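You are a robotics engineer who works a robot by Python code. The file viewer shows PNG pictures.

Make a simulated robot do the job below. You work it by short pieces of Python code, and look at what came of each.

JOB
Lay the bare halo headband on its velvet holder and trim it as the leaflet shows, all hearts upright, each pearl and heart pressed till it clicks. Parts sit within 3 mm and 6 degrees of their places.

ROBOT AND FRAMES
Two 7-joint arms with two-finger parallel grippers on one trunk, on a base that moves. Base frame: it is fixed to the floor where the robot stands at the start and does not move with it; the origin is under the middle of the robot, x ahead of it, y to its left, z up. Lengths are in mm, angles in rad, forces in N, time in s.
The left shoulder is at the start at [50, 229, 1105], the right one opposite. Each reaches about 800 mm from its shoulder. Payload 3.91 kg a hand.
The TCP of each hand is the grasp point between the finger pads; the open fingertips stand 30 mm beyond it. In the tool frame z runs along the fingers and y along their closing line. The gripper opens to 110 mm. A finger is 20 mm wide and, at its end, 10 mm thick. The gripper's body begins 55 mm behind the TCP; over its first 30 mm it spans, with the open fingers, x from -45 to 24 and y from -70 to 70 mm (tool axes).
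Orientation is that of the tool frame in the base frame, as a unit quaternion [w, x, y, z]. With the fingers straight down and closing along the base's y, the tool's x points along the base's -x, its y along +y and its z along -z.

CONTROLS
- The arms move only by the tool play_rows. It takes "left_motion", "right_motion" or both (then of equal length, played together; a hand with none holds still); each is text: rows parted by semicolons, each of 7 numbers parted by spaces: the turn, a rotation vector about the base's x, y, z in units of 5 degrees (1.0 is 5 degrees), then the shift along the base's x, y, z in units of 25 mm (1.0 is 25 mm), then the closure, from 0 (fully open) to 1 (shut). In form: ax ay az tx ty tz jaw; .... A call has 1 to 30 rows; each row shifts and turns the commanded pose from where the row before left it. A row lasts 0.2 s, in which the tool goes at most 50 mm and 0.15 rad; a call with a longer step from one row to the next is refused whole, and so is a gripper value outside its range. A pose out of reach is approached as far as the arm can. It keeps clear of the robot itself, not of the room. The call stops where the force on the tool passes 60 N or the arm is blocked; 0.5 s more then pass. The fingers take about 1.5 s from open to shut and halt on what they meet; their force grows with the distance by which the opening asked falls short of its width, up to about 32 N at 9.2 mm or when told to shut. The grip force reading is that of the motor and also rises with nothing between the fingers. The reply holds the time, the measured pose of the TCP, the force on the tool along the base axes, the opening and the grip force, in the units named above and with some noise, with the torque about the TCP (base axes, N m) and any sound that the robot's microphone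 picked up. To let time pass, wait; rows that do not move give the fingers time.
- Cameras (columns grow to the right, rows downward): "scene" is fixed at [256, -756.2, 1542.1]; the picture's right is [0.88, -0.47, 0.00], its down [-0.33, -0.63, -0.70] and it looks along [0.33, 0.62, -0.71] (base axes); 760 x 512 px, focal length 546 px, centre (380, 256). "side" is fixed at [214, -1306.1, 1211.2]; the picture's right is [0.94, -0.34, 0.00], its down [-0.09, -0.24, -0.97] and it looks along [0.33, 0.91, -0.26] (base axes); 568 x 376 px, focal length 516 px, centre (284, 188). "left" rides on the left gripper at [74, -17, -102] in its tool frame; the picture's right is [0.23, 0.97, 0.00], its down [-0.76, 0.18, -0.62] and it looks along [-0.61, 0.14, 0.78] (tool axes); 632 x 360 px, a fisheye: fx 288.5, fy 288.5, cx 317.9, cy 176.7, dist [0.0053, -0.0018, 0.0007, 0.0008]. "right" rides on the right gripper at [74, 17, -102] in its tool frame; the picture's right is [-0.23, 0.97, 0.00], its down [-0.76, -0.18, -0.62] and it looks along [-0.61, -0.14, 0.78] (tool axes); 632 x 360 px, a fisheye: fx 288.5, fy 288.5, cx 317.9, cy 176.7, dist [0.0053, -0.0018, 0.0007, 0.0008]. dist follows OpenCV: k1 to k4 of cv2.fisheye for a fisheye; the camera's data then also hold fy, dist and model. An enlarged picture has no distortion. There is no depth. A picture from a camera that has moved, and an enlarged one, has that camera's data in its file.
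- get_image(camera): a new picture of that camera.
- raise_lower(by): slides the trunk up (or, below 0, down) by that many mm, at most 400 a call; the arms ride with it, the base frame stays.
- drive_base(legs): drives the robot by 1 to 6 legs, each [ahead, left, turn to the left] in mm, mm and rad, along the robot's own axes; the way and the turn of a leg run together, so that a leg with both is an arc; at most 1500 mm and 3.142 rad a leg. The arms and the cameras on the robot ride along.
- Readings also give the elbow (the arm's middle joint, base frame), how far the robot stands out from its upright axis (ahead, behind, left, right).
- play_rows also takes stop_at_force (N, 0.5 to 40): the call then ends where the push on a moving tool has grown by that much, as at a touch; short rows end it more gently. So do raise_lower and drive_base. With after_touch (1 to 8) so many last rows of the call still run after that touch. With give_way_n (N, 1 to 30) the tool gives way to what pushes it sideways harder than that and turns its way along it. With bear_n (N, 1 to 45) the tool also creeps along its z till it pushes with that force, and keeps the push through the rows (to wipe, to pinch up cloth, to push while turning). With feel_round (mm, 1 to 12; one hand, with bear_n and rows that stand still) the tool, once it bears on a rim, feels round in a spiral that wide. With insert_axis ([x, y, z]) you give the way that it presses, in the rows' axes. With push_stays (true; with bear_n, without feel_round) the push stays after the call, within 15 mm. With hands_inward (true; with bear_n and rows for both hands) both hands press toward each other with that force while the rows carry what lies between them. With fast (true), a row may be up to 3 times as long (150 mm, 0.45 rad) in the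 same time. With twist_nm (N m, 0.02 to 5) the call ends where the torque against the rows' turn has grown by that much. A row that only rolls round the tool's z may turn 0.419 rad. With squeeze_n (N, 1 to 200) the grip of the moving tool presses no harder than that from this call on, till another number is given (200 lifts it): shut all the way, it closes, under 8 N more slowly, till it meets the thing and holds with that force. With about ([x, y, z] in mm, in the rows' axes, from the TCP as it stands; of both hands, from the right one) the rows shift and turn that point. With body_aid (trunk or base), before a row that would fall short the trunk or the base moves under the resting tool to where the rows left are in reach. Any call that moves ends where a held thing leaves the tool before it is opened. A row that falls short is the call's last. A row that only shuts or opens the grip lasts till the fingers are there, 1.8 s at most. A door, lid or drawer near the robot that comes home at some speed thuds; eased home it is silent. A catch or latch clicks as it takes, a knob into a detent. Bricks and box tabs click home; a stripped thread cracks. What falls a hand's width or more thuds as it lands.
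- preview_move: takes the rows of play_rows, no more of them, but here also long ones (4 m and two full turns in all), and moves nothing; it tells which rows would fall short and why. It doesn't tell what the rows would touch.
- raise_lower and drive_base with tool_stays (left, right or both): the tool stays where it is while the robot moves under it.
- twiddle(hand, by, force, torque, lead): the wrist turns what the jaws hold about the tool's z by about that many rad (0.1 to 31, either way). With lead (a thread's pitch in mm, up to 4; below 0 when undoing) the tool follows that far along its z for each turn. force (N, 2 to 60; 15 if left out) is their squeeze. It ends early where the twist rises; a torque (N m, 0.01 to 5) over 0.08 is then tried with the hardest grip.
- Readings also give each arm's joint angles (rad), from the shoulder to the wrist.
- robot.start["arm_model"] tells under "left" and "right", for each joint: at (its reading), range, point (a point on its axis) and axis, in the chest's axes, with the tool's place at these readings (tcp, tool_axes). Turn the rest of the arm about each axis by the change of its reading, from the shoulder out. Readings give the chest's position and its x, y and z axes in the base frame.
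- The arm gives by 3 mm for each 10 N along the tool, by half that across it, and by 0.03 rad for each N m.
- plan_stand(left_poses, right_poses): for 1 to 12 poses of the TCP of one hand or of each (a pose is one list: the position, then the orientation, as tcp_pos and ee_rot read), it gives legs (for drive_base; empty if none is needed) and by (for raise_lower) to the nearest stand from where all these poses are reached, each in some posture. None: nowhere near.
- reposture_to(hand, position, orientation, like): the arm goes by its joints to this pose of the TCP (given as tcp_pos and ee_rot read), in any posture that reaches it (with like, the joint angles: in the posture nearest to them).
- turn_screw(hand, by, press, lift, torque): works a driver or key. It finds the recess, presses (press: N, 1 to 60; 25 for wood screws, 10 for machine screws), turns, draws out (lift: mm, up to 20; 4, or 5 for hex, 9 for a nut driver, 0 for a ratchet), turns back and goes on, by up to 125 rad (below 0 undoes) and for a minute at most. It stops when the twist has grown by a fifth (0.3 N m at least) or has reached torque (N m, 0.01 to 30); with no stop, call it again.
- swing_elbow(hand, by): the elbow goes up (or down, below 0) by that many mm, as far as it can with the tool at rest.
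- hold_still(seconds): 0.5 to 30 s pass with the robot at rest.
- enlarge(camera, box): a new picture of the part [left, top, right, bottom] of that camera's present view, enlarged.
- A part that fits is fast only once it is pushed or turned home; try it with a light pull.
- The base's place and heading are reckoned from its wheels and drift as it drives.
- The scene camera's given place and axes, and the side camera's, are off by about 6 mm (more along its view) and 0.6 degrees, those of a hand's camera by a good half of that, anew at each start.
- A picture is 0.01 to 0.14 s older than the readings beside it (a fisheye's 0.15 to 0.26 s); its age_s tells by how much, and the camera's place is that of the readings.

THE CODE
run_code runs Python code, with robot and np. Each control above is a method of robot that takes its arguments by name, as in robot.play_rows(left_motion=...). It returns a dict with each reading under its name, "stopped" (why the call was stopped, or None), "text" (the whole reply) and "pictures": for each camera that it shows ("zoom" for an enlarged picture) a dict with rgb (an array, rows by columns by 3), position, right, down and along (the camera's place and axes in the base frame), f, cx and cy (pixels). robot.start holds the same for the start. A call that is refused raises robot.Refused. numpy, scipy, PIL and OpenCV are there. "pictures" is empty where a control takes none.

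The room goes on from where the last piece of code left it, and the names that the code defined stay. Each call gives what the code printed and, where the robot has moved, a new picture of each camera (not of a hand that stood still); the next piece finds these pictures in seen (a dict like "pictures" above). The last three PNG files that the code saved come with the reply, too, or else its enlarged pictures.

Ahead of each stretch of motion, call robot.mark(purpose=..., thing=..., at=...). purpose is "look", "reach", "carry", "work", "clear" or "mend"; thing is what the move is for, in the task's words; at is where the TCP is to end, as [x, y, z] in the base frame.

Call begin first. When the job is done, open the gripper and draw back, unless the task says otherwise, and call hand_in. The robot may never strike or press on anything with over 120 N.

Request:
begin()

```text
The code runs in /workdir/runs/start0.
time_s: 0.0
left_tcp_pos: [350.9, -32.1, 1070.7]
left_ee_rot: [0.001, 0.0, 1.0, -0.001]
left_ft_force: [-0.4, -0.6, 0.2]
left_torque: [0.03, 0.03, 0.0]
left_finger_gap: 110.0
left_grip_force: 0.1
left_joint angles: [1.801, 0.154, -1.307, 1.723, -1.295, 1.824, -1.506]
left_elbow: [348.7, 255.7, 1181.7]
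right_tcp_pos: [316.6, -357.3, 990.6]
right_ee_rot: [0.0, 0.0, 1.0, 0.0]
right_ft_force: [0.7, -0.5, 0.2]
right_torque: [0.0, -0.01, 0.01]
right_finger_gap: 110.2
right_grip_force: 0.0
right_joint angles: [0.024, 1.845, 0.119, 2.229, 1.874, -1.513, 0.663]
right_elbow: [67.0, -529.3, 1191.8]
trunk travel left (down, up): [-325.0, 178.0]
robot x, y, heading: [0.6, -0.1, -0.0]
stands out: [413.0, 295.0, 311.0, 598.0]
chest position: [0.1, -0.4, 1104.9]
chest axes: [[1.0, 0.0, 0.0], [0.0, 1.0, 0.0], [0.0, 0.0, 1.0]]
at 0 s; pictures: scene, right, left, side
```

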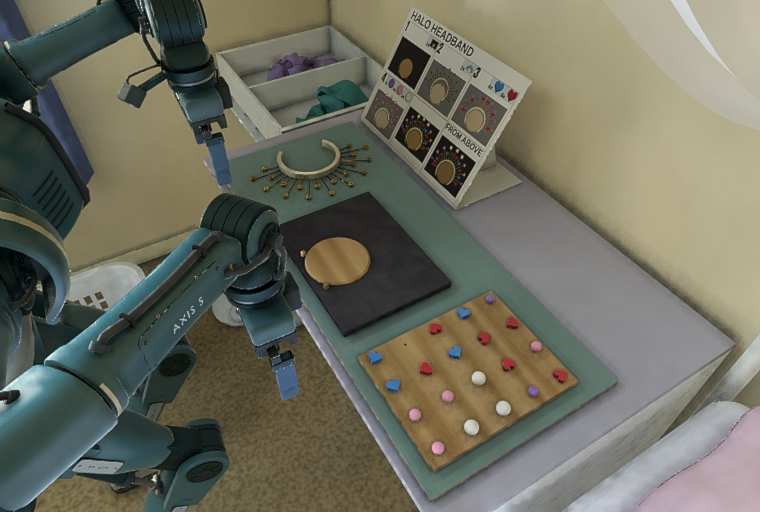

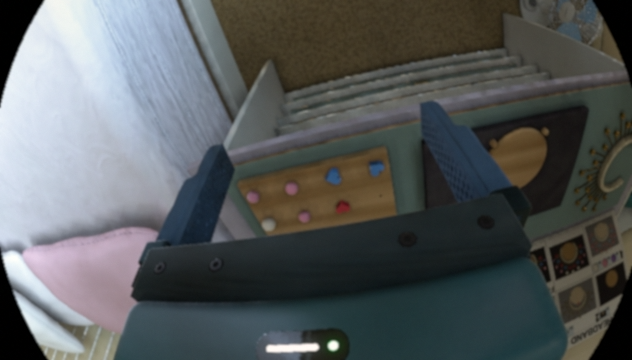

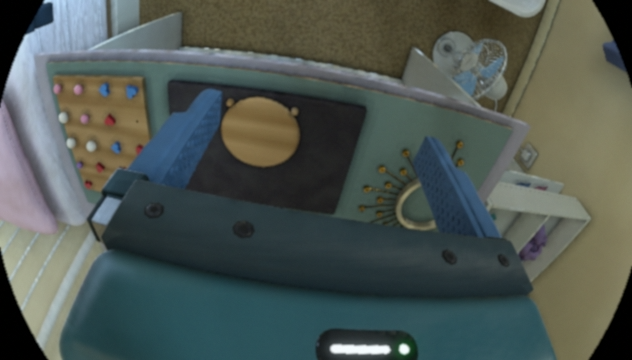

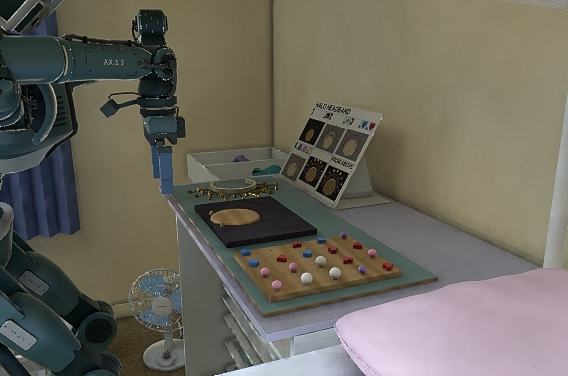

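```python
from PIL import Image
import pprint
print(robot.start.keys())
pprint.pprint(robot.start['arm_model'])
def sv(p,name,s=1):
    im=Image.fromarray(p['rgb'].astype(np.uint8))
    if s!=1: im=im.resize((int(im.width*s),int(im.height*s)),Image.LANCZOS)
    im.save(name)
r=robot.enlarge(camera='scene',box=[355,0,545,215]); z=r['pictures']['zoom']; print(z['rgb'].shape,{k:v for k,v in z.items() if k!='rgb'}); sv(z,'a.png')
r=robot.enlarge(camera='scene',box=[235,120,385,220]); z=r['pictures']['zoom']; sv(z,'b.png')
r=robot.enlarge(camera='scene',box=[350,280,590,480]); z=r['pictures']['zoom']; sv(z,'c.png')
print(r['text'])
```

```text
dict_keys(['stopped', 'text', 'time_s', 'left_tcp_pos', 'left_ee_rot', 'left_ft_force', 'left_torque', 'left_finger_gap', 'left_grip_force', 'left_joint angles', 'left_elbow', 'right_tcp_pos', 'right_ee_rot', 'right_ft_force', 'right_torque', 'right_finger_gap', 'right_grip_force', 'right_joint angles', 'right_elbow', 'trunk travel left (down, up)', 'robot x, y, heading', 'stands out', 'chest position', 'chest axes', 'pictures', 'arm_model'])
{'left': {'at': [1.80048,
                 0.15307,
                 -1.30778,
                 1.72264,
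                 -1.29469,
                 1.82317,
                 -1.50674],
          'axis': [[0.0, -1.0, 0.0],
                   [-0.2277, 0.0, 0.9737],
                   [-0.9623, -0.1525, -0.225],
                   [0.2585, -0.257, -0.9312],
                   [0.0623, 0.9664, -0.2494],
                   [0.998, -0.0639, 0.0018],
                   [-0.0018, -0.0001, 1.0]],
          'point': [[50.0, 164.6, 0.0],
                    [50.0, 229.0, 0.0],
                    [139.5, 243.2, 20.9],
                    [350.0, 257.2, 75.5],
                    [363.3, 164.5, 104.8],
                    [350.6, -32.6, 155.6],
                    [350.7, -32.6, 100.6]],
          'range': [[-1.15192, 2.96706],
                    [-0.40143, 2.56563],
                    [-2.56563, 2.56563],
                    [0.03491, 2.51327],
                    [-2.86234, 2.86234],
                    [-2.00713, 2.00713],
                    [-3.00197, 3.00197]],
          'slides': [False, False, False, False, False, False, False],
          'tcp': [350.9, -32.6, -34.4],
          'tool_axes': [[-1.0, -0.0001, -0.0018],
                        [-0.0001, 1.0, 0.0001],
                        [0.0018, 0.0001, -1.0]]},
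 'right': {'at': [0.02478,
                  1.84499,
                  0.11798,
                  2.22948,
                  1.87448,
                  -1.51407,
                  0.66288],
           'axis': [[0.0, -1.0, 0.0],
                    [-0.9997, 0.0, -0.0247],
                    [-0.0067, -0.9626, 0.2707],
                    [-0.1413, 0.2689, 0.9527],
                    [0.787, 0.6144, -0.0567],
                    [0.6154, -0.7882, 0.0],
                    [0.0, 0.0001, -1.0]],
           'point': [[50.0, -164.6, 0.0],
                     [50.0, -229.0, 0.0],
                     [49.4, -318.5, 25.2],
                     [67.7, -526.8, 86.7],
                     [155.3, -482.6, 87.2],
                     [315.8, -357.3, 75.6],
                     [315.8, -357.3, 20.6]],
           'range': [[-1.15192, 2.96706],
                     [-0.40143, 2.56563],
                     [-2.56563, 2.56563],
                     [0.03491, 2.51327],
                     [-2.86234, 2.86234],
                     [-2.00713, 2.00713],
                     [-3.00197, 3.00197]],
           'slides': [False, False, False, False, False, False, False],
           'tcp': [315.8, -357.3, -114.4],
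           'tool_axes': [[-1.0, -0.0001, 0.0],
                         [-0.0001, 1.0, 0.0001],
                         [0.0, 0.0001, -1.0]]}}
(512, 760, 3) {'position': array([ 256. , -756.2, 1542.1]), 'right': array([ 0.8835, -0.4684,  0.    ]), 'down': array([-0.3349, -0.6317, -0.6991]), 'along': array([ 0.3275,  0.6177, -0.715 ]), 'f': 1300.9, 'cx': 213.3, 'cy': 609.6, 'age_s': 0.084}
2.56 times; it has an f, cx and cy of its own
at 0 s; pictures: a.png, b.png, c.png
```

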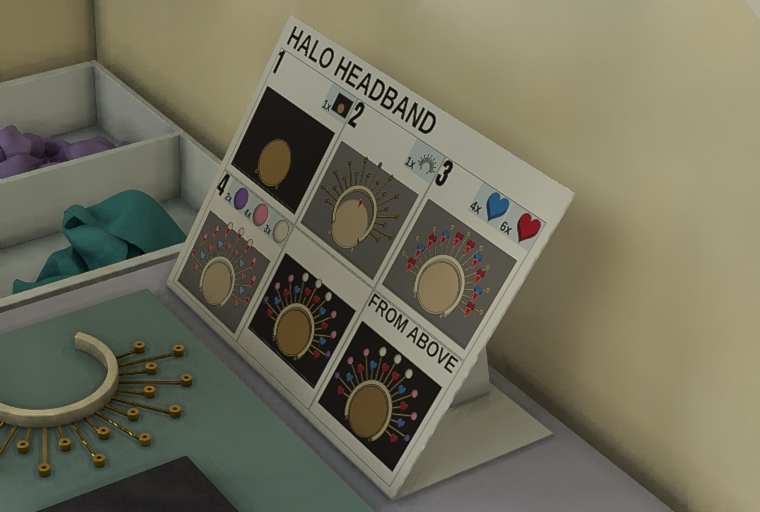

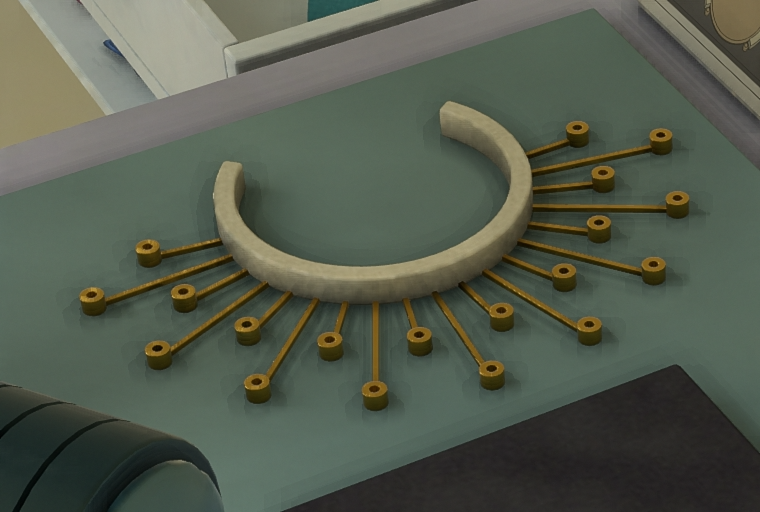

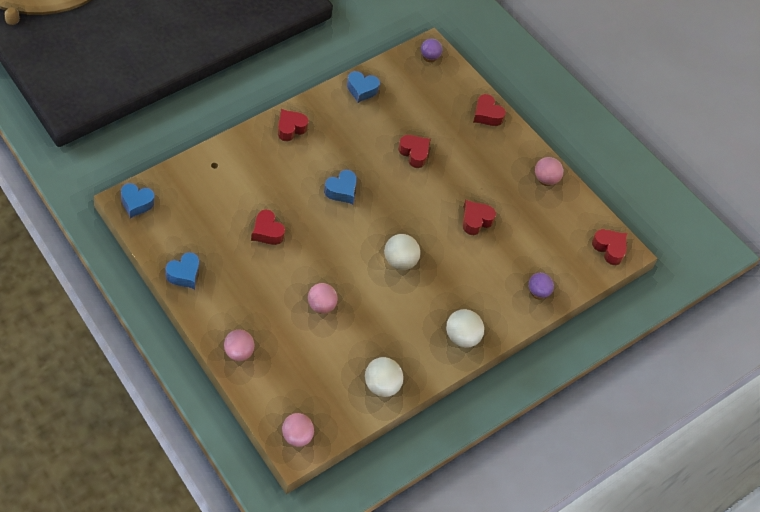

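```python
import cv2
def zoom(cam,box,name=None,s=1):
    z=robot.enlarge(camera=cam,box=box)['pictures']['zoom']
    if name: sv(z,name,s)
    return z
z1=zoom('scene',[420,120,492,205],'a.png',1.5)
z2=zoom('scene',[440,72,524,157],'b.png',1.5)
z3=zoom('scene',[360,80,444,165],'c.png',1.5)
```

```text
at 0 s; pictures: a.png, b.png, c.png
```

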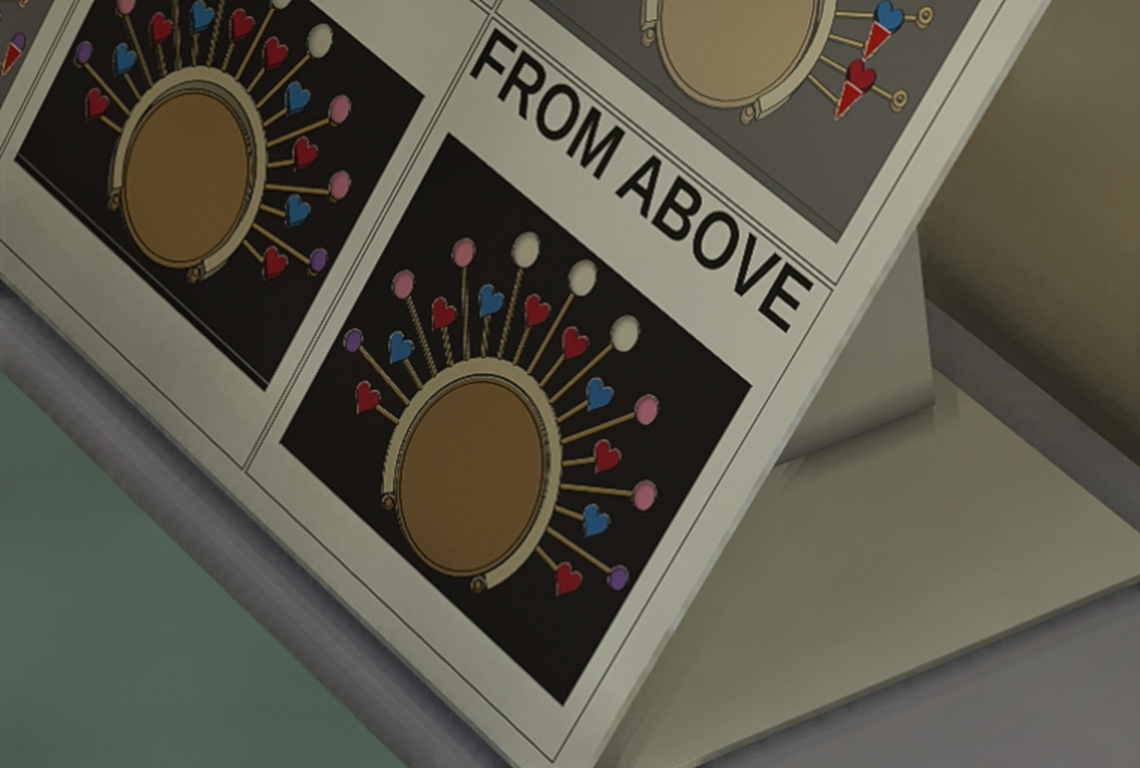

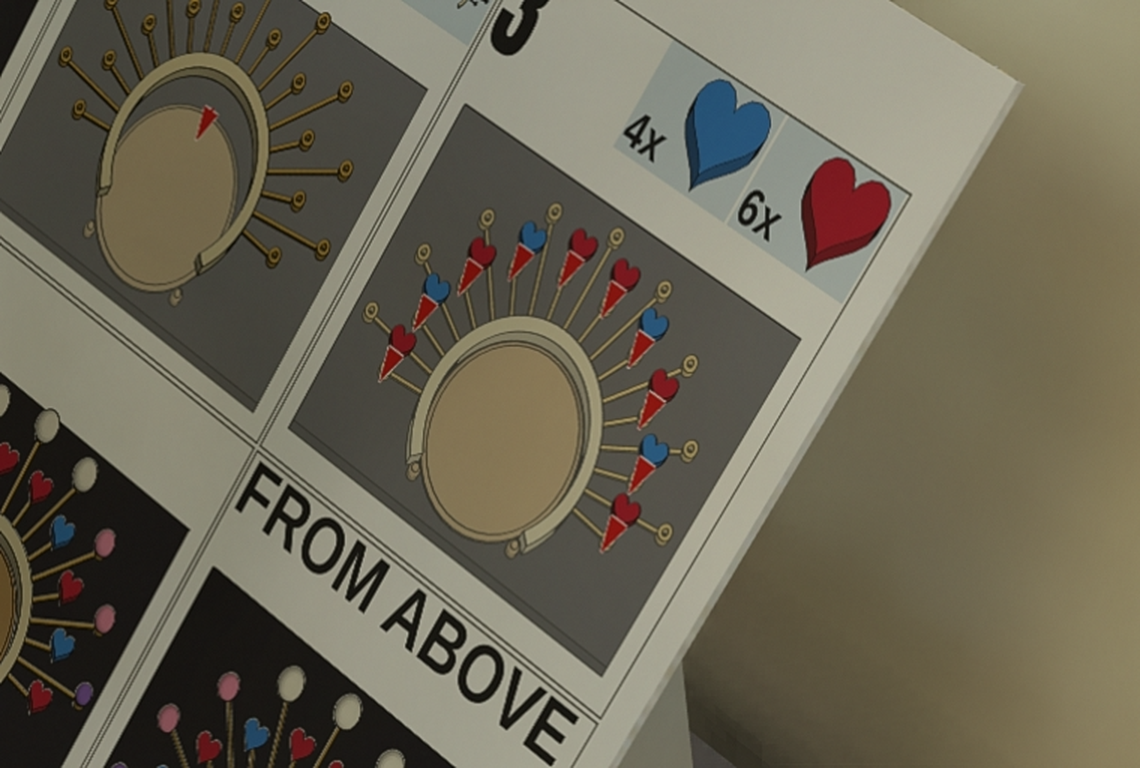

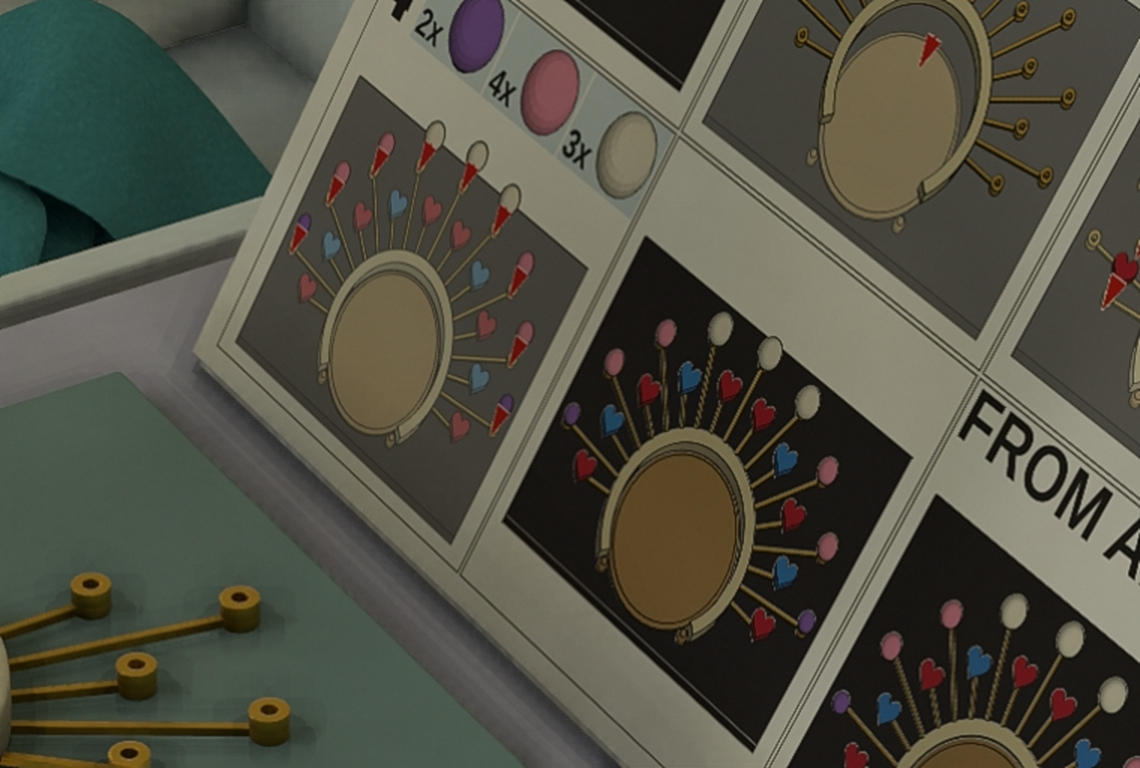

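```python
im=np.array(Image.open('a.png'))
src=np.float32([[450,131],[752,385],[565,706],[279,441]]); dst=np.float32([[50,50],[950,50],[950,800],[50,800]])
H=cv2.getPerspectiveTransform(src,dst)
Image.fromarray(cv2.warpPerspective(im,H,(1000,850),flags=cv2.INTER_CUBIC)).save('a.png')
z=zoom('scene',[275,185,460,340],'b.png',1.5)
z=zoom('side',[185,165,325,255],'c.png',2)
```

```text
at 0 s; pictures: a.png, b.png, c.png
```

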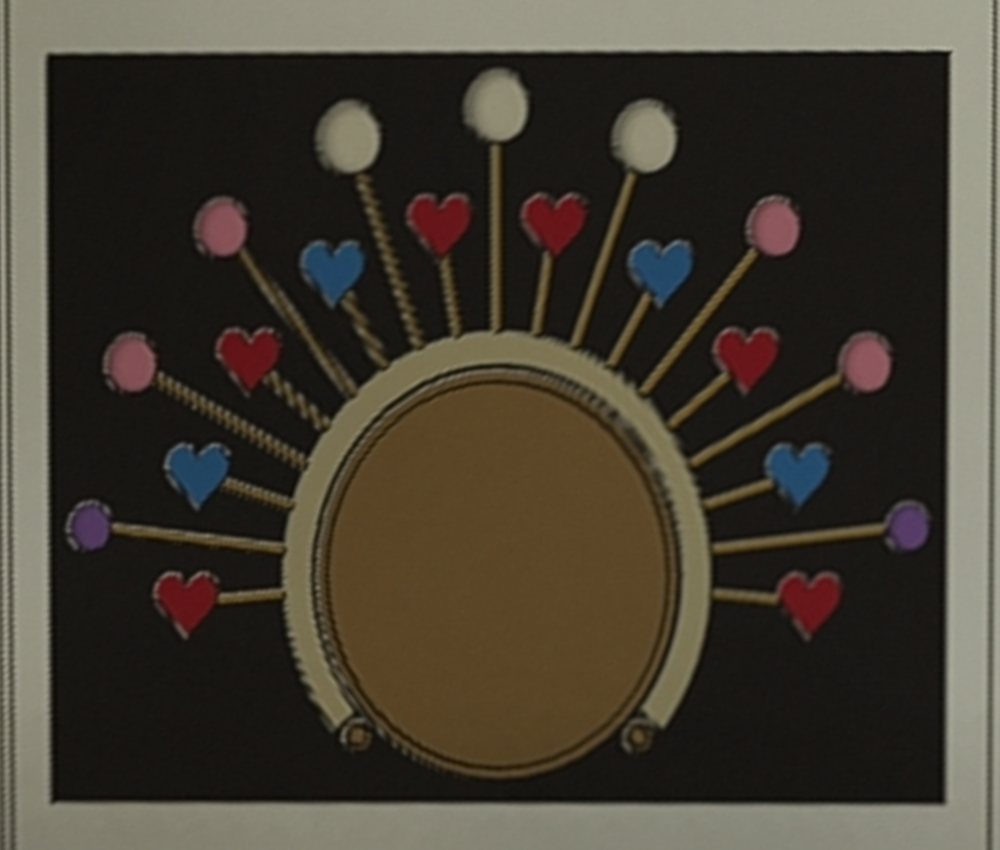

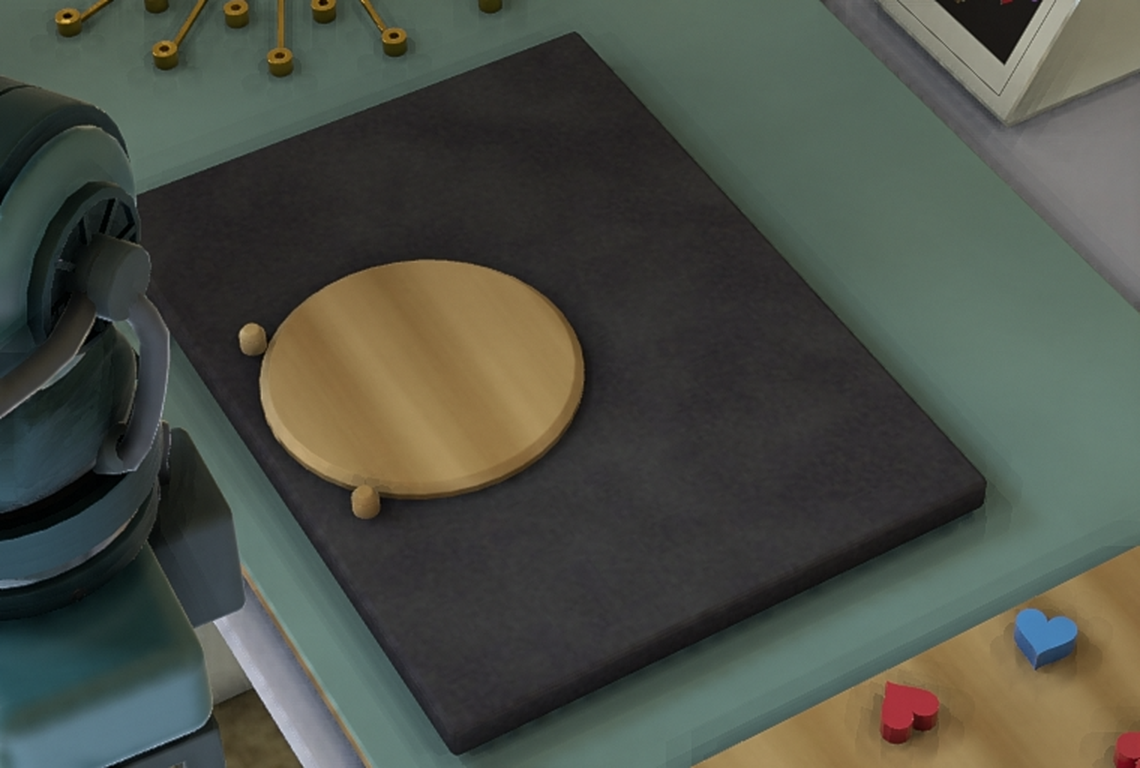

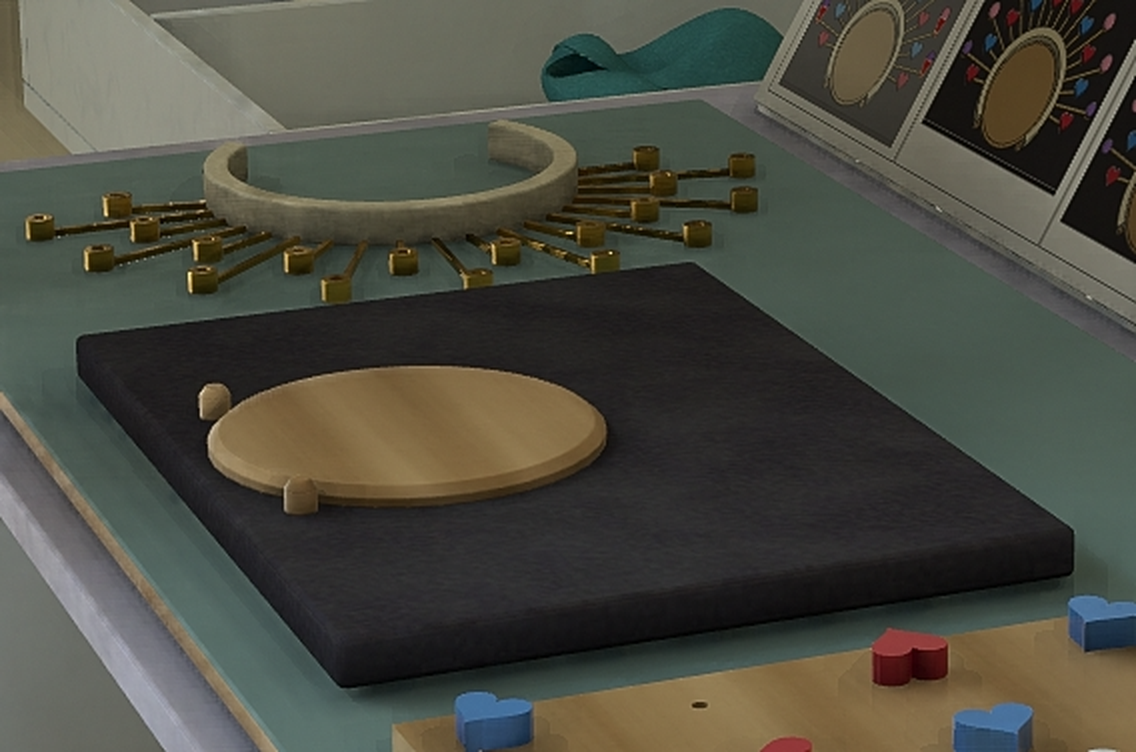

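```python
Zside_tray=zoom('side',[228,228,408,308],'a.png',2)
z=zoom('side',[235,245,325,295],'b.png',2)
z=zoom('scene',[355,335,465,410],'c.png',1.5)
for k,p in robot.start['pictures'].items(): print(k,{a:b for a,b in p.items() if a!='rgb'})
```

```text
scene {'position': array([ 256. , -756.2, 1542.1]), 'right': array([ 0.8835, -0.4684,  0.    ]), 'down': array([-0.3349, -0.6317, -0.6991]), 'along': array([ 0.3275,  0.6177, -0.715 ]), 'f': 546.3, 'cx': 380.0, 'cy': 256.0, 'age_s': 0.084}
right {'position': array([ 241.4, -340.8, 1090.9]), 'right': array([ 2.277e-01,  9.738e-01, -4.000e-04]), 'down': array([ 0.7618, -0.1778,  0.6229]), 'along': array([ 0.6065, -0.1421, -0.7823]), 'f': 288.5, 'cx': 317.9, 'cy': 176.7, 'fy': 288.5, 'dist': array([ 0.0053, -0.0018,  0.0007,  0.0008]), 'model': 'fisheye', 'age_s': 0.202}
left {'position': array([ 277.8,  -49.5, 1172.9]), 'right': array([-0.2274,  0.9738, -0.001 ]), 'down': array([0.7604, 0.1783, 0.6244]), 'along': array([ 0.6082,  0.1413, -0.7811]), 'f': 288.5, 'cx': 317.9, 'cy': 176.7, 'fy': 288.5, 'dist': array([ 0.0053, -0.0018,  0.0007,  0.0008]), 'model': 'fisheye', 'age_s': 0.205}
side {'position': array([  214. , -1306.1,  1211.2]), 'right': array([ 0.9387, -0.3448,  0.    ]), 'down': array([-0.0897, -0.2442, -0.9656]), 'along': array([ 0.333 ,  0.9063, -0.2602]), 'f': 516.5, 'cx': 284.0, 'cy': 188.0, 'age_s': 0.099}
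at 0 s; pictures: a.png, b.png, c.png
```

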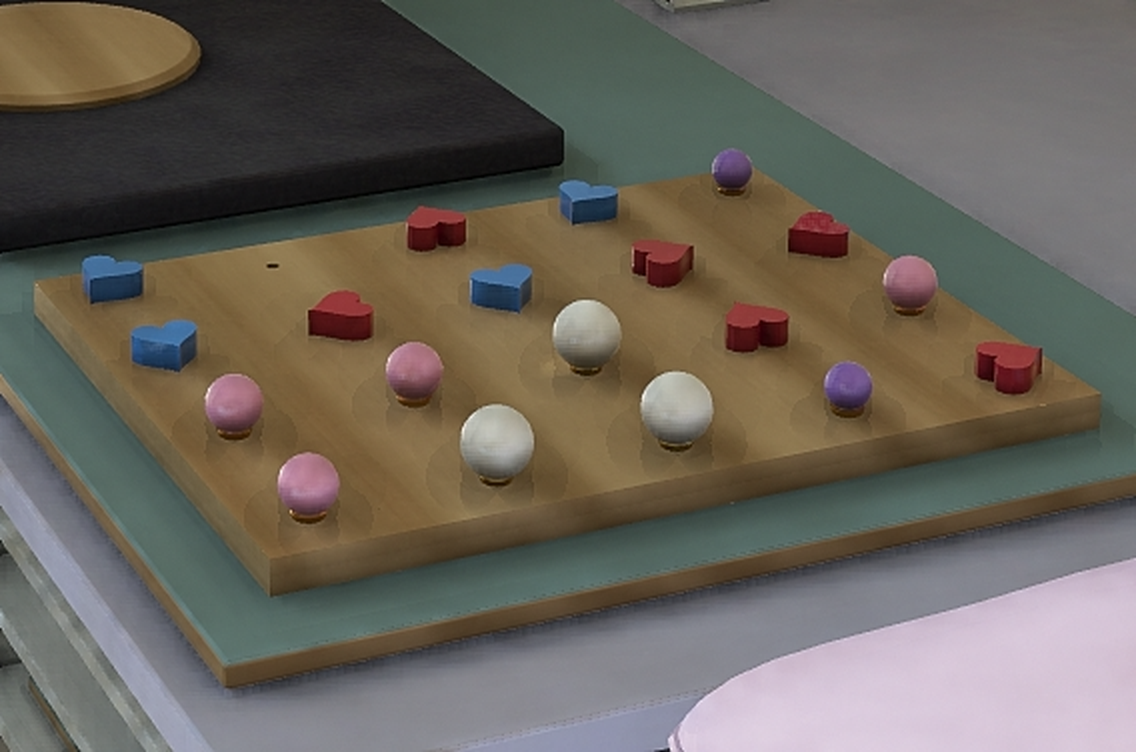

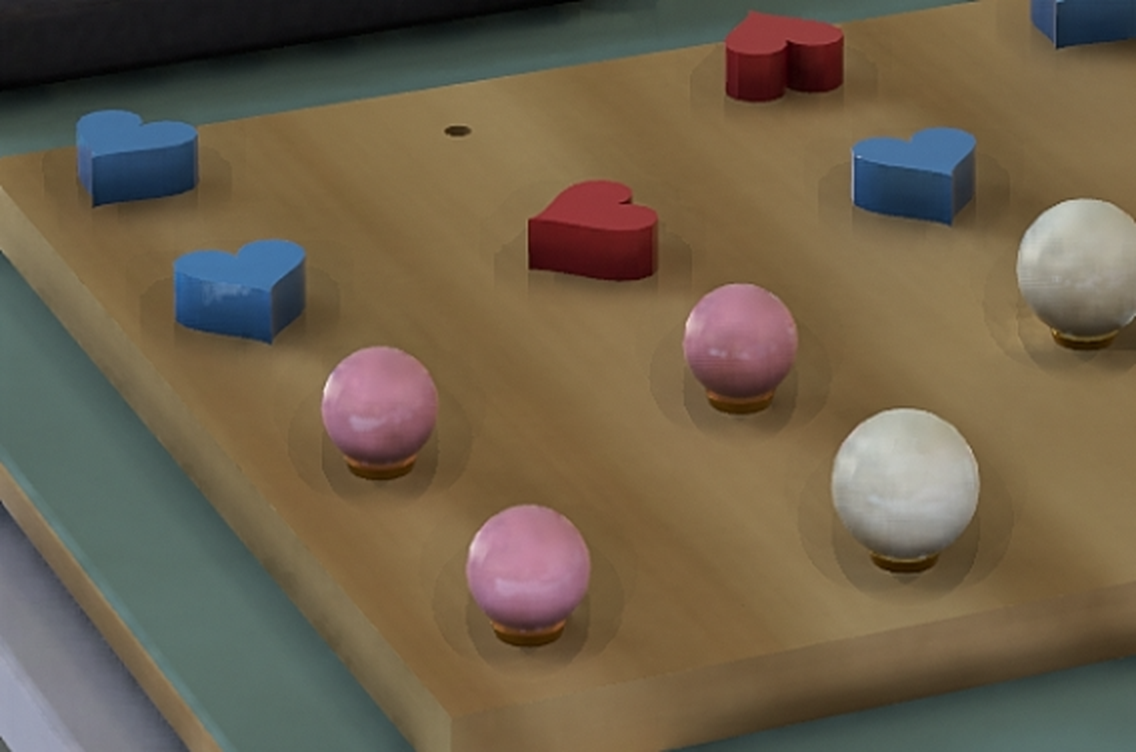

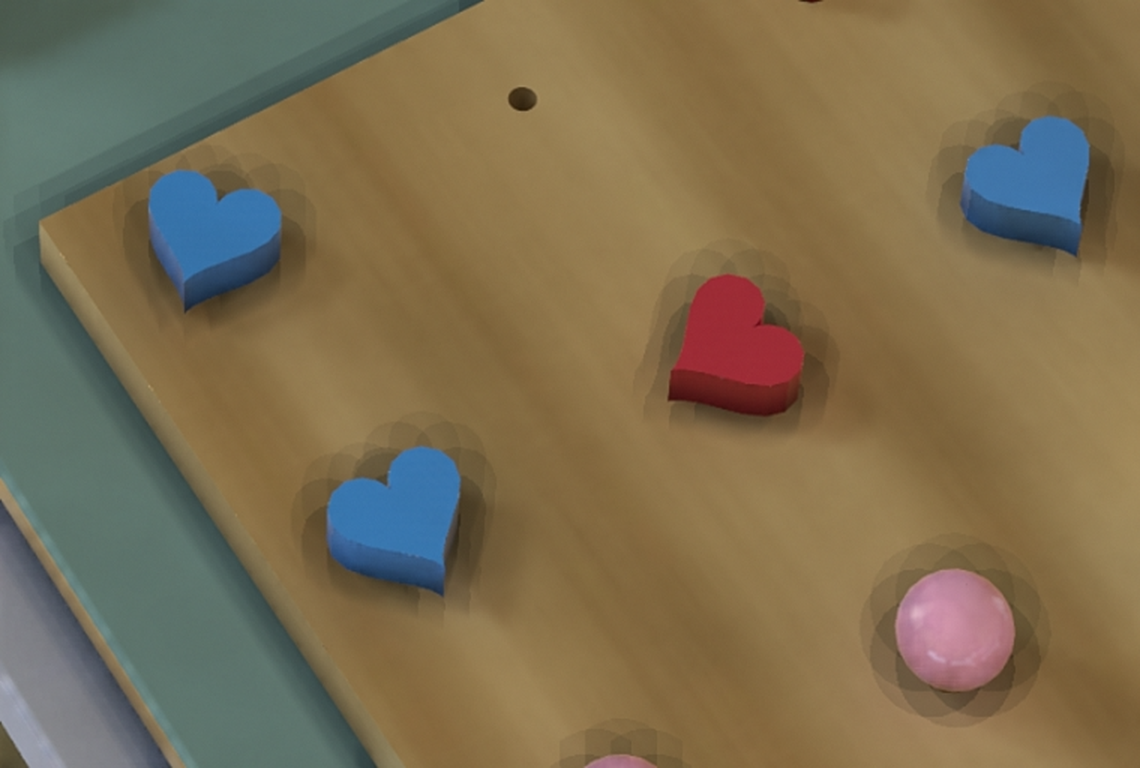

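```python
ZR0=zoom('right',[225,135,405,245],'a.png',1.8)
ZL0=zoom('left',[160,70,375,220],'b.png',1.8)
ZL1=zoom('left',[345,125,485,240],'c.png',1.8)
for z in (ZR0,ZL0,ZL1): print(z['rgb'].shape,{a:b for a,b in z.items() if a!='rgb'})
```

```text
(632, 632, 3) {'position': array([ 241.4, -340.8, 1090.9]), 'right': array([ 2.277e-01,  9.738e-01, -4.000e-04]), 'down': array([ 0.7618, -0.1778,  0.6229]), 'along': array([ 0.6065, -0.1421, -0.7823]), 'f': 961.6, 'cx': 326.8, 'cy': 268.2, 'age_s': 0.202}
(632, 632, 3) {'position': array([ 277.8,  -49.5, 1172.9]), 'right': array([-0.2274,  0.9738, -0.001 ]), 'down': array([0.7604, 0.1783, 0.6244]), 'along': array([ 0.6082,  0.1413, -0.7811]), 'f': 741.8, 'cx': 476.1, 'cy': 414.2, 'age_s': 0.205}
(632, 632, 3) {'position': array([ 277.8,  -49.5, 1172.9]), 'right': array([-0.2274,  0.9738, -0.001 ]), 'down': array([0.7604, 0.1783, 0.6244]), 'along': array([ 0.6082,  0.1413, -0.7811]), 'f': 1106.9, 'cx': -104.5, 'cy': 289.6, 'age_s': 0.205}
at 0 s; pictures: a.png, b.png, c.png
```

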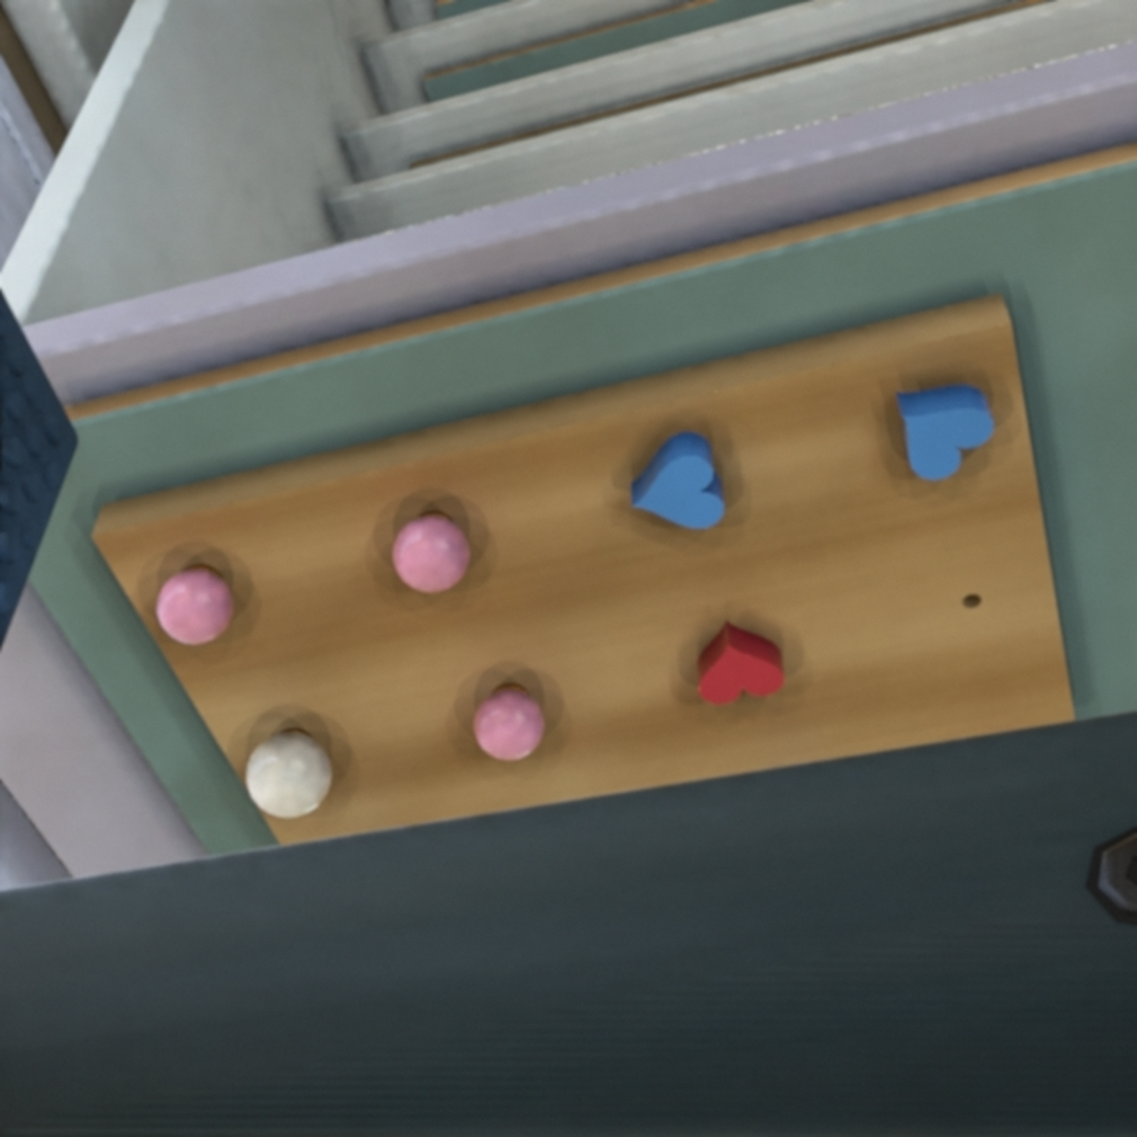

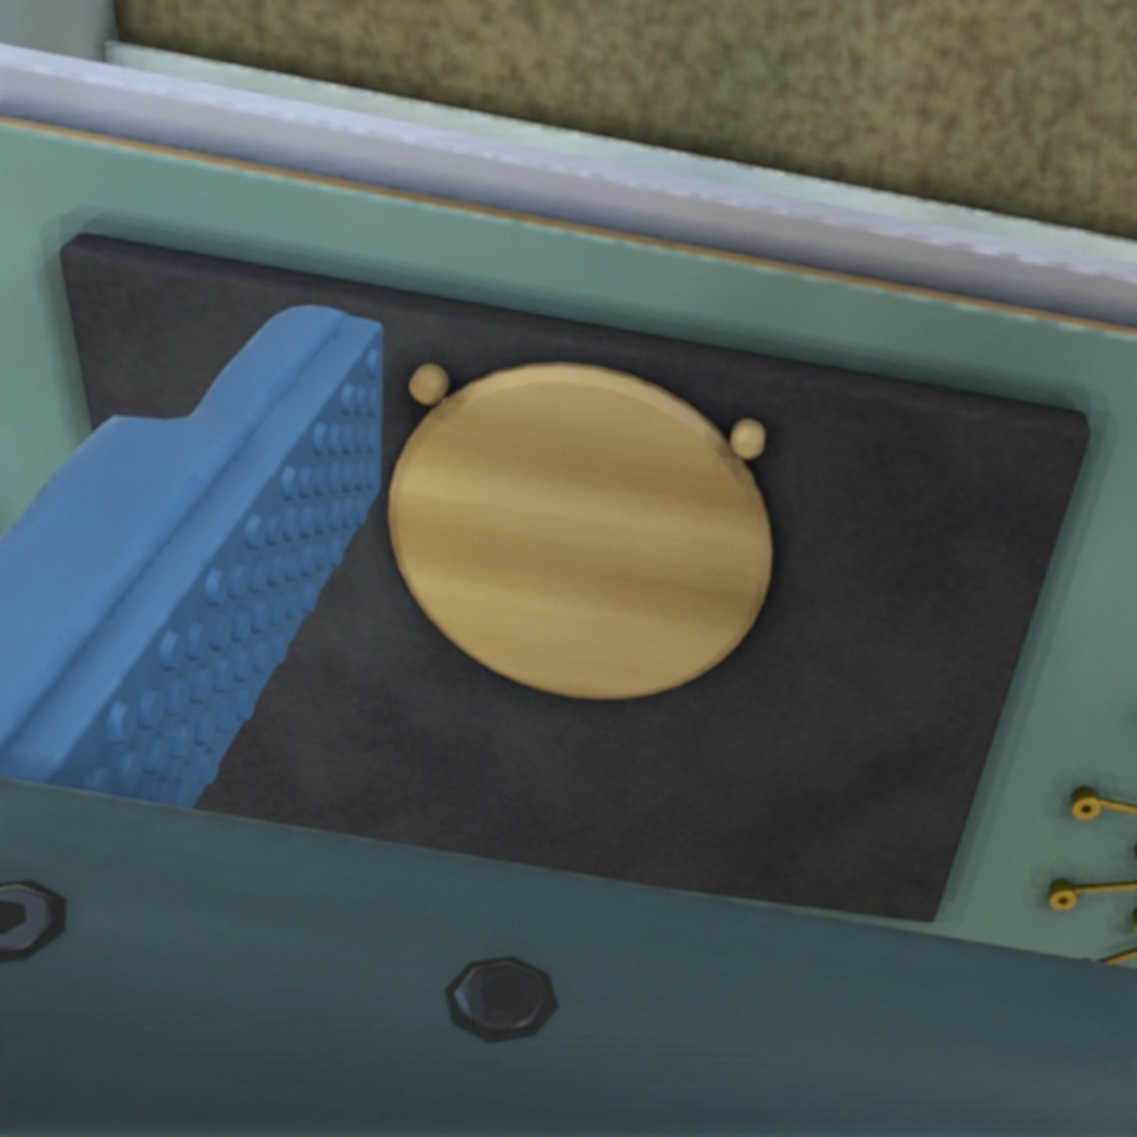

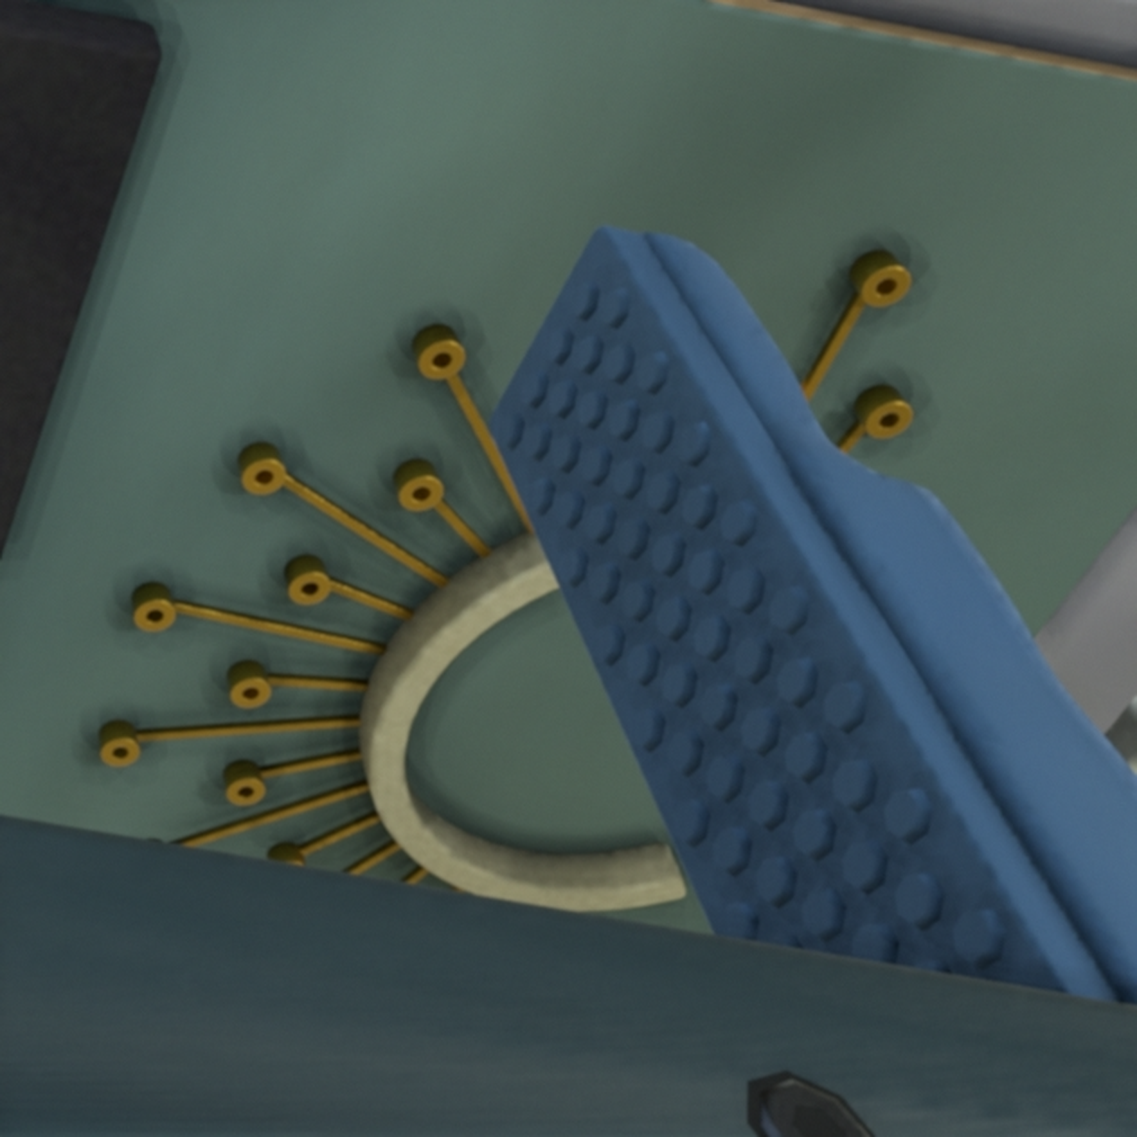

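```python
from scipy.spatial.transform import Rotation as Rot
from scipy.optimize import least_squares
np.set_printoptions(precision=2,suppress=True,linewidth=160)
ZS_band=zoom('scene',[246,130,374,212],'a.png',1.5)
ZL2=zoom('left',[40,60,170,200],'b.png',1.8)
ZD_band=zoom('side',[190,165,285,215],'c.png',2)
ZS_hold=zoom('scene',[280,215,400,300])
ZS_hold2=zoom('scene',[275,185,460,340])
ZD_hold=zoom('side',[190,190,320,252])
ZS_tray=zoom('scene',[350,280,590,480])
ZS_t=[zoom('scene',b) for b in ([355,330,481,414],[415,285,541,369],[460,330,586,414],[395,385,521,469],[440,355,566,439])]
ZD_t=[zoom('side',b) for b in ([230,240,324,302],[310,228,404,290])]
def camR(p): return np.array([p['right'],p['down'],p['along']])
def ray(p,u,v):
    d=np.array([(u-p['cx'])/p['f'],(v-p['cy'])/p['f'],1.0])
    if p.get('model')=='fisheye':
        r=np.hypot(d[0],d[1]); k=p['dist']; th=r
        for _ in range(8): th=r/(1+k[0]*th**2+k[1]*th**4+k[2]*th**6+k[3]*th**8)
        d=np.array([d[0]/r*np.sin(th),d[1]/r*np.sin(th),np.cos(th)])
    d=camR(p).T@d
    return d/np.linalg.norm(d)
def onz(p,u,v,z):
    d=ray(p,u,v); return p['position']+d*(z-p['position'][2])/d[2]
def proj(p,X):
    X=np.atleast_2d(X); c=(X-p['position'])@camR(p).T
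    if p.get('model')=='fisheye':
        r=np.hypot(c[:,0],c[:,1]); th=np.arctan2(r,c[:,2]); k=p['dist']
        td=th*(1+k[0]*th**2+k[1]*th**4+k[2]*th**6+k[3]*th**8)
        return np.c_[p['cx']+p['f']*c[:,0]/r*td,p['cy']+p['f']*c[:,1]/r*td]
    return np.c_[p['cx']+p['f']*c[:,0]/c[:,2],p['cy']+p['f']*c[:,1]/c[:,2]]
def tri(obs):
    A=np.zeros((3,3));b=np.zeros(3)
    for p,u,v in obs:
        d=ray(p,u,v);M=np.eye(3)-np.outer(d,d);A+=M;b+=M@p['position']
    X=np.linalg.solve(A,b)
    return X,[np.linalg.norm(np.cross(ray(p,u,v),X-p['position'])) for p,u,v in obs]
print(tri([(ZS_tray,214,165.5),(Zside_tray,272/2,265.5/2),(ZR0,972/1.8,600/1.8)]))
print(tri([(ZS_tray,298,430),(Zside_tray,308/2,484/2),(ZR0,195/1.8,606/1.8)]))
print(tri([(ZS_hold2,366/1.5,493/1.5),(ZL0,429/1.8,386/1.8)]))
print(tri([(ZS_hold2,252/1.5,331/1.5),(ZL0,748/1.8,441/1.8)]))
```

```text
(array([ 543.22, -311.24,  785.38]), [np.float64(5.306289531776031), np.float64(6.709282851147507), np.float64(7.68612614239505)])
(array([ 493.26, -490.87,  794.02]), [np.float64(4.063281612629186), np.float64(6.205970329286584), np.float64(5.921800327070718)])
(array([ 471.29, -135.3 ,  799.1 ]), [np.float64(5.311104755672873), np.float64(5.311104755672704)])
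(array([466.21, -39.97, 800.46]), [np.float64(5.09282611215869), np.float64(5.092826112158549)])
at 0 s; pictures: a.png, b.png, c.png
```

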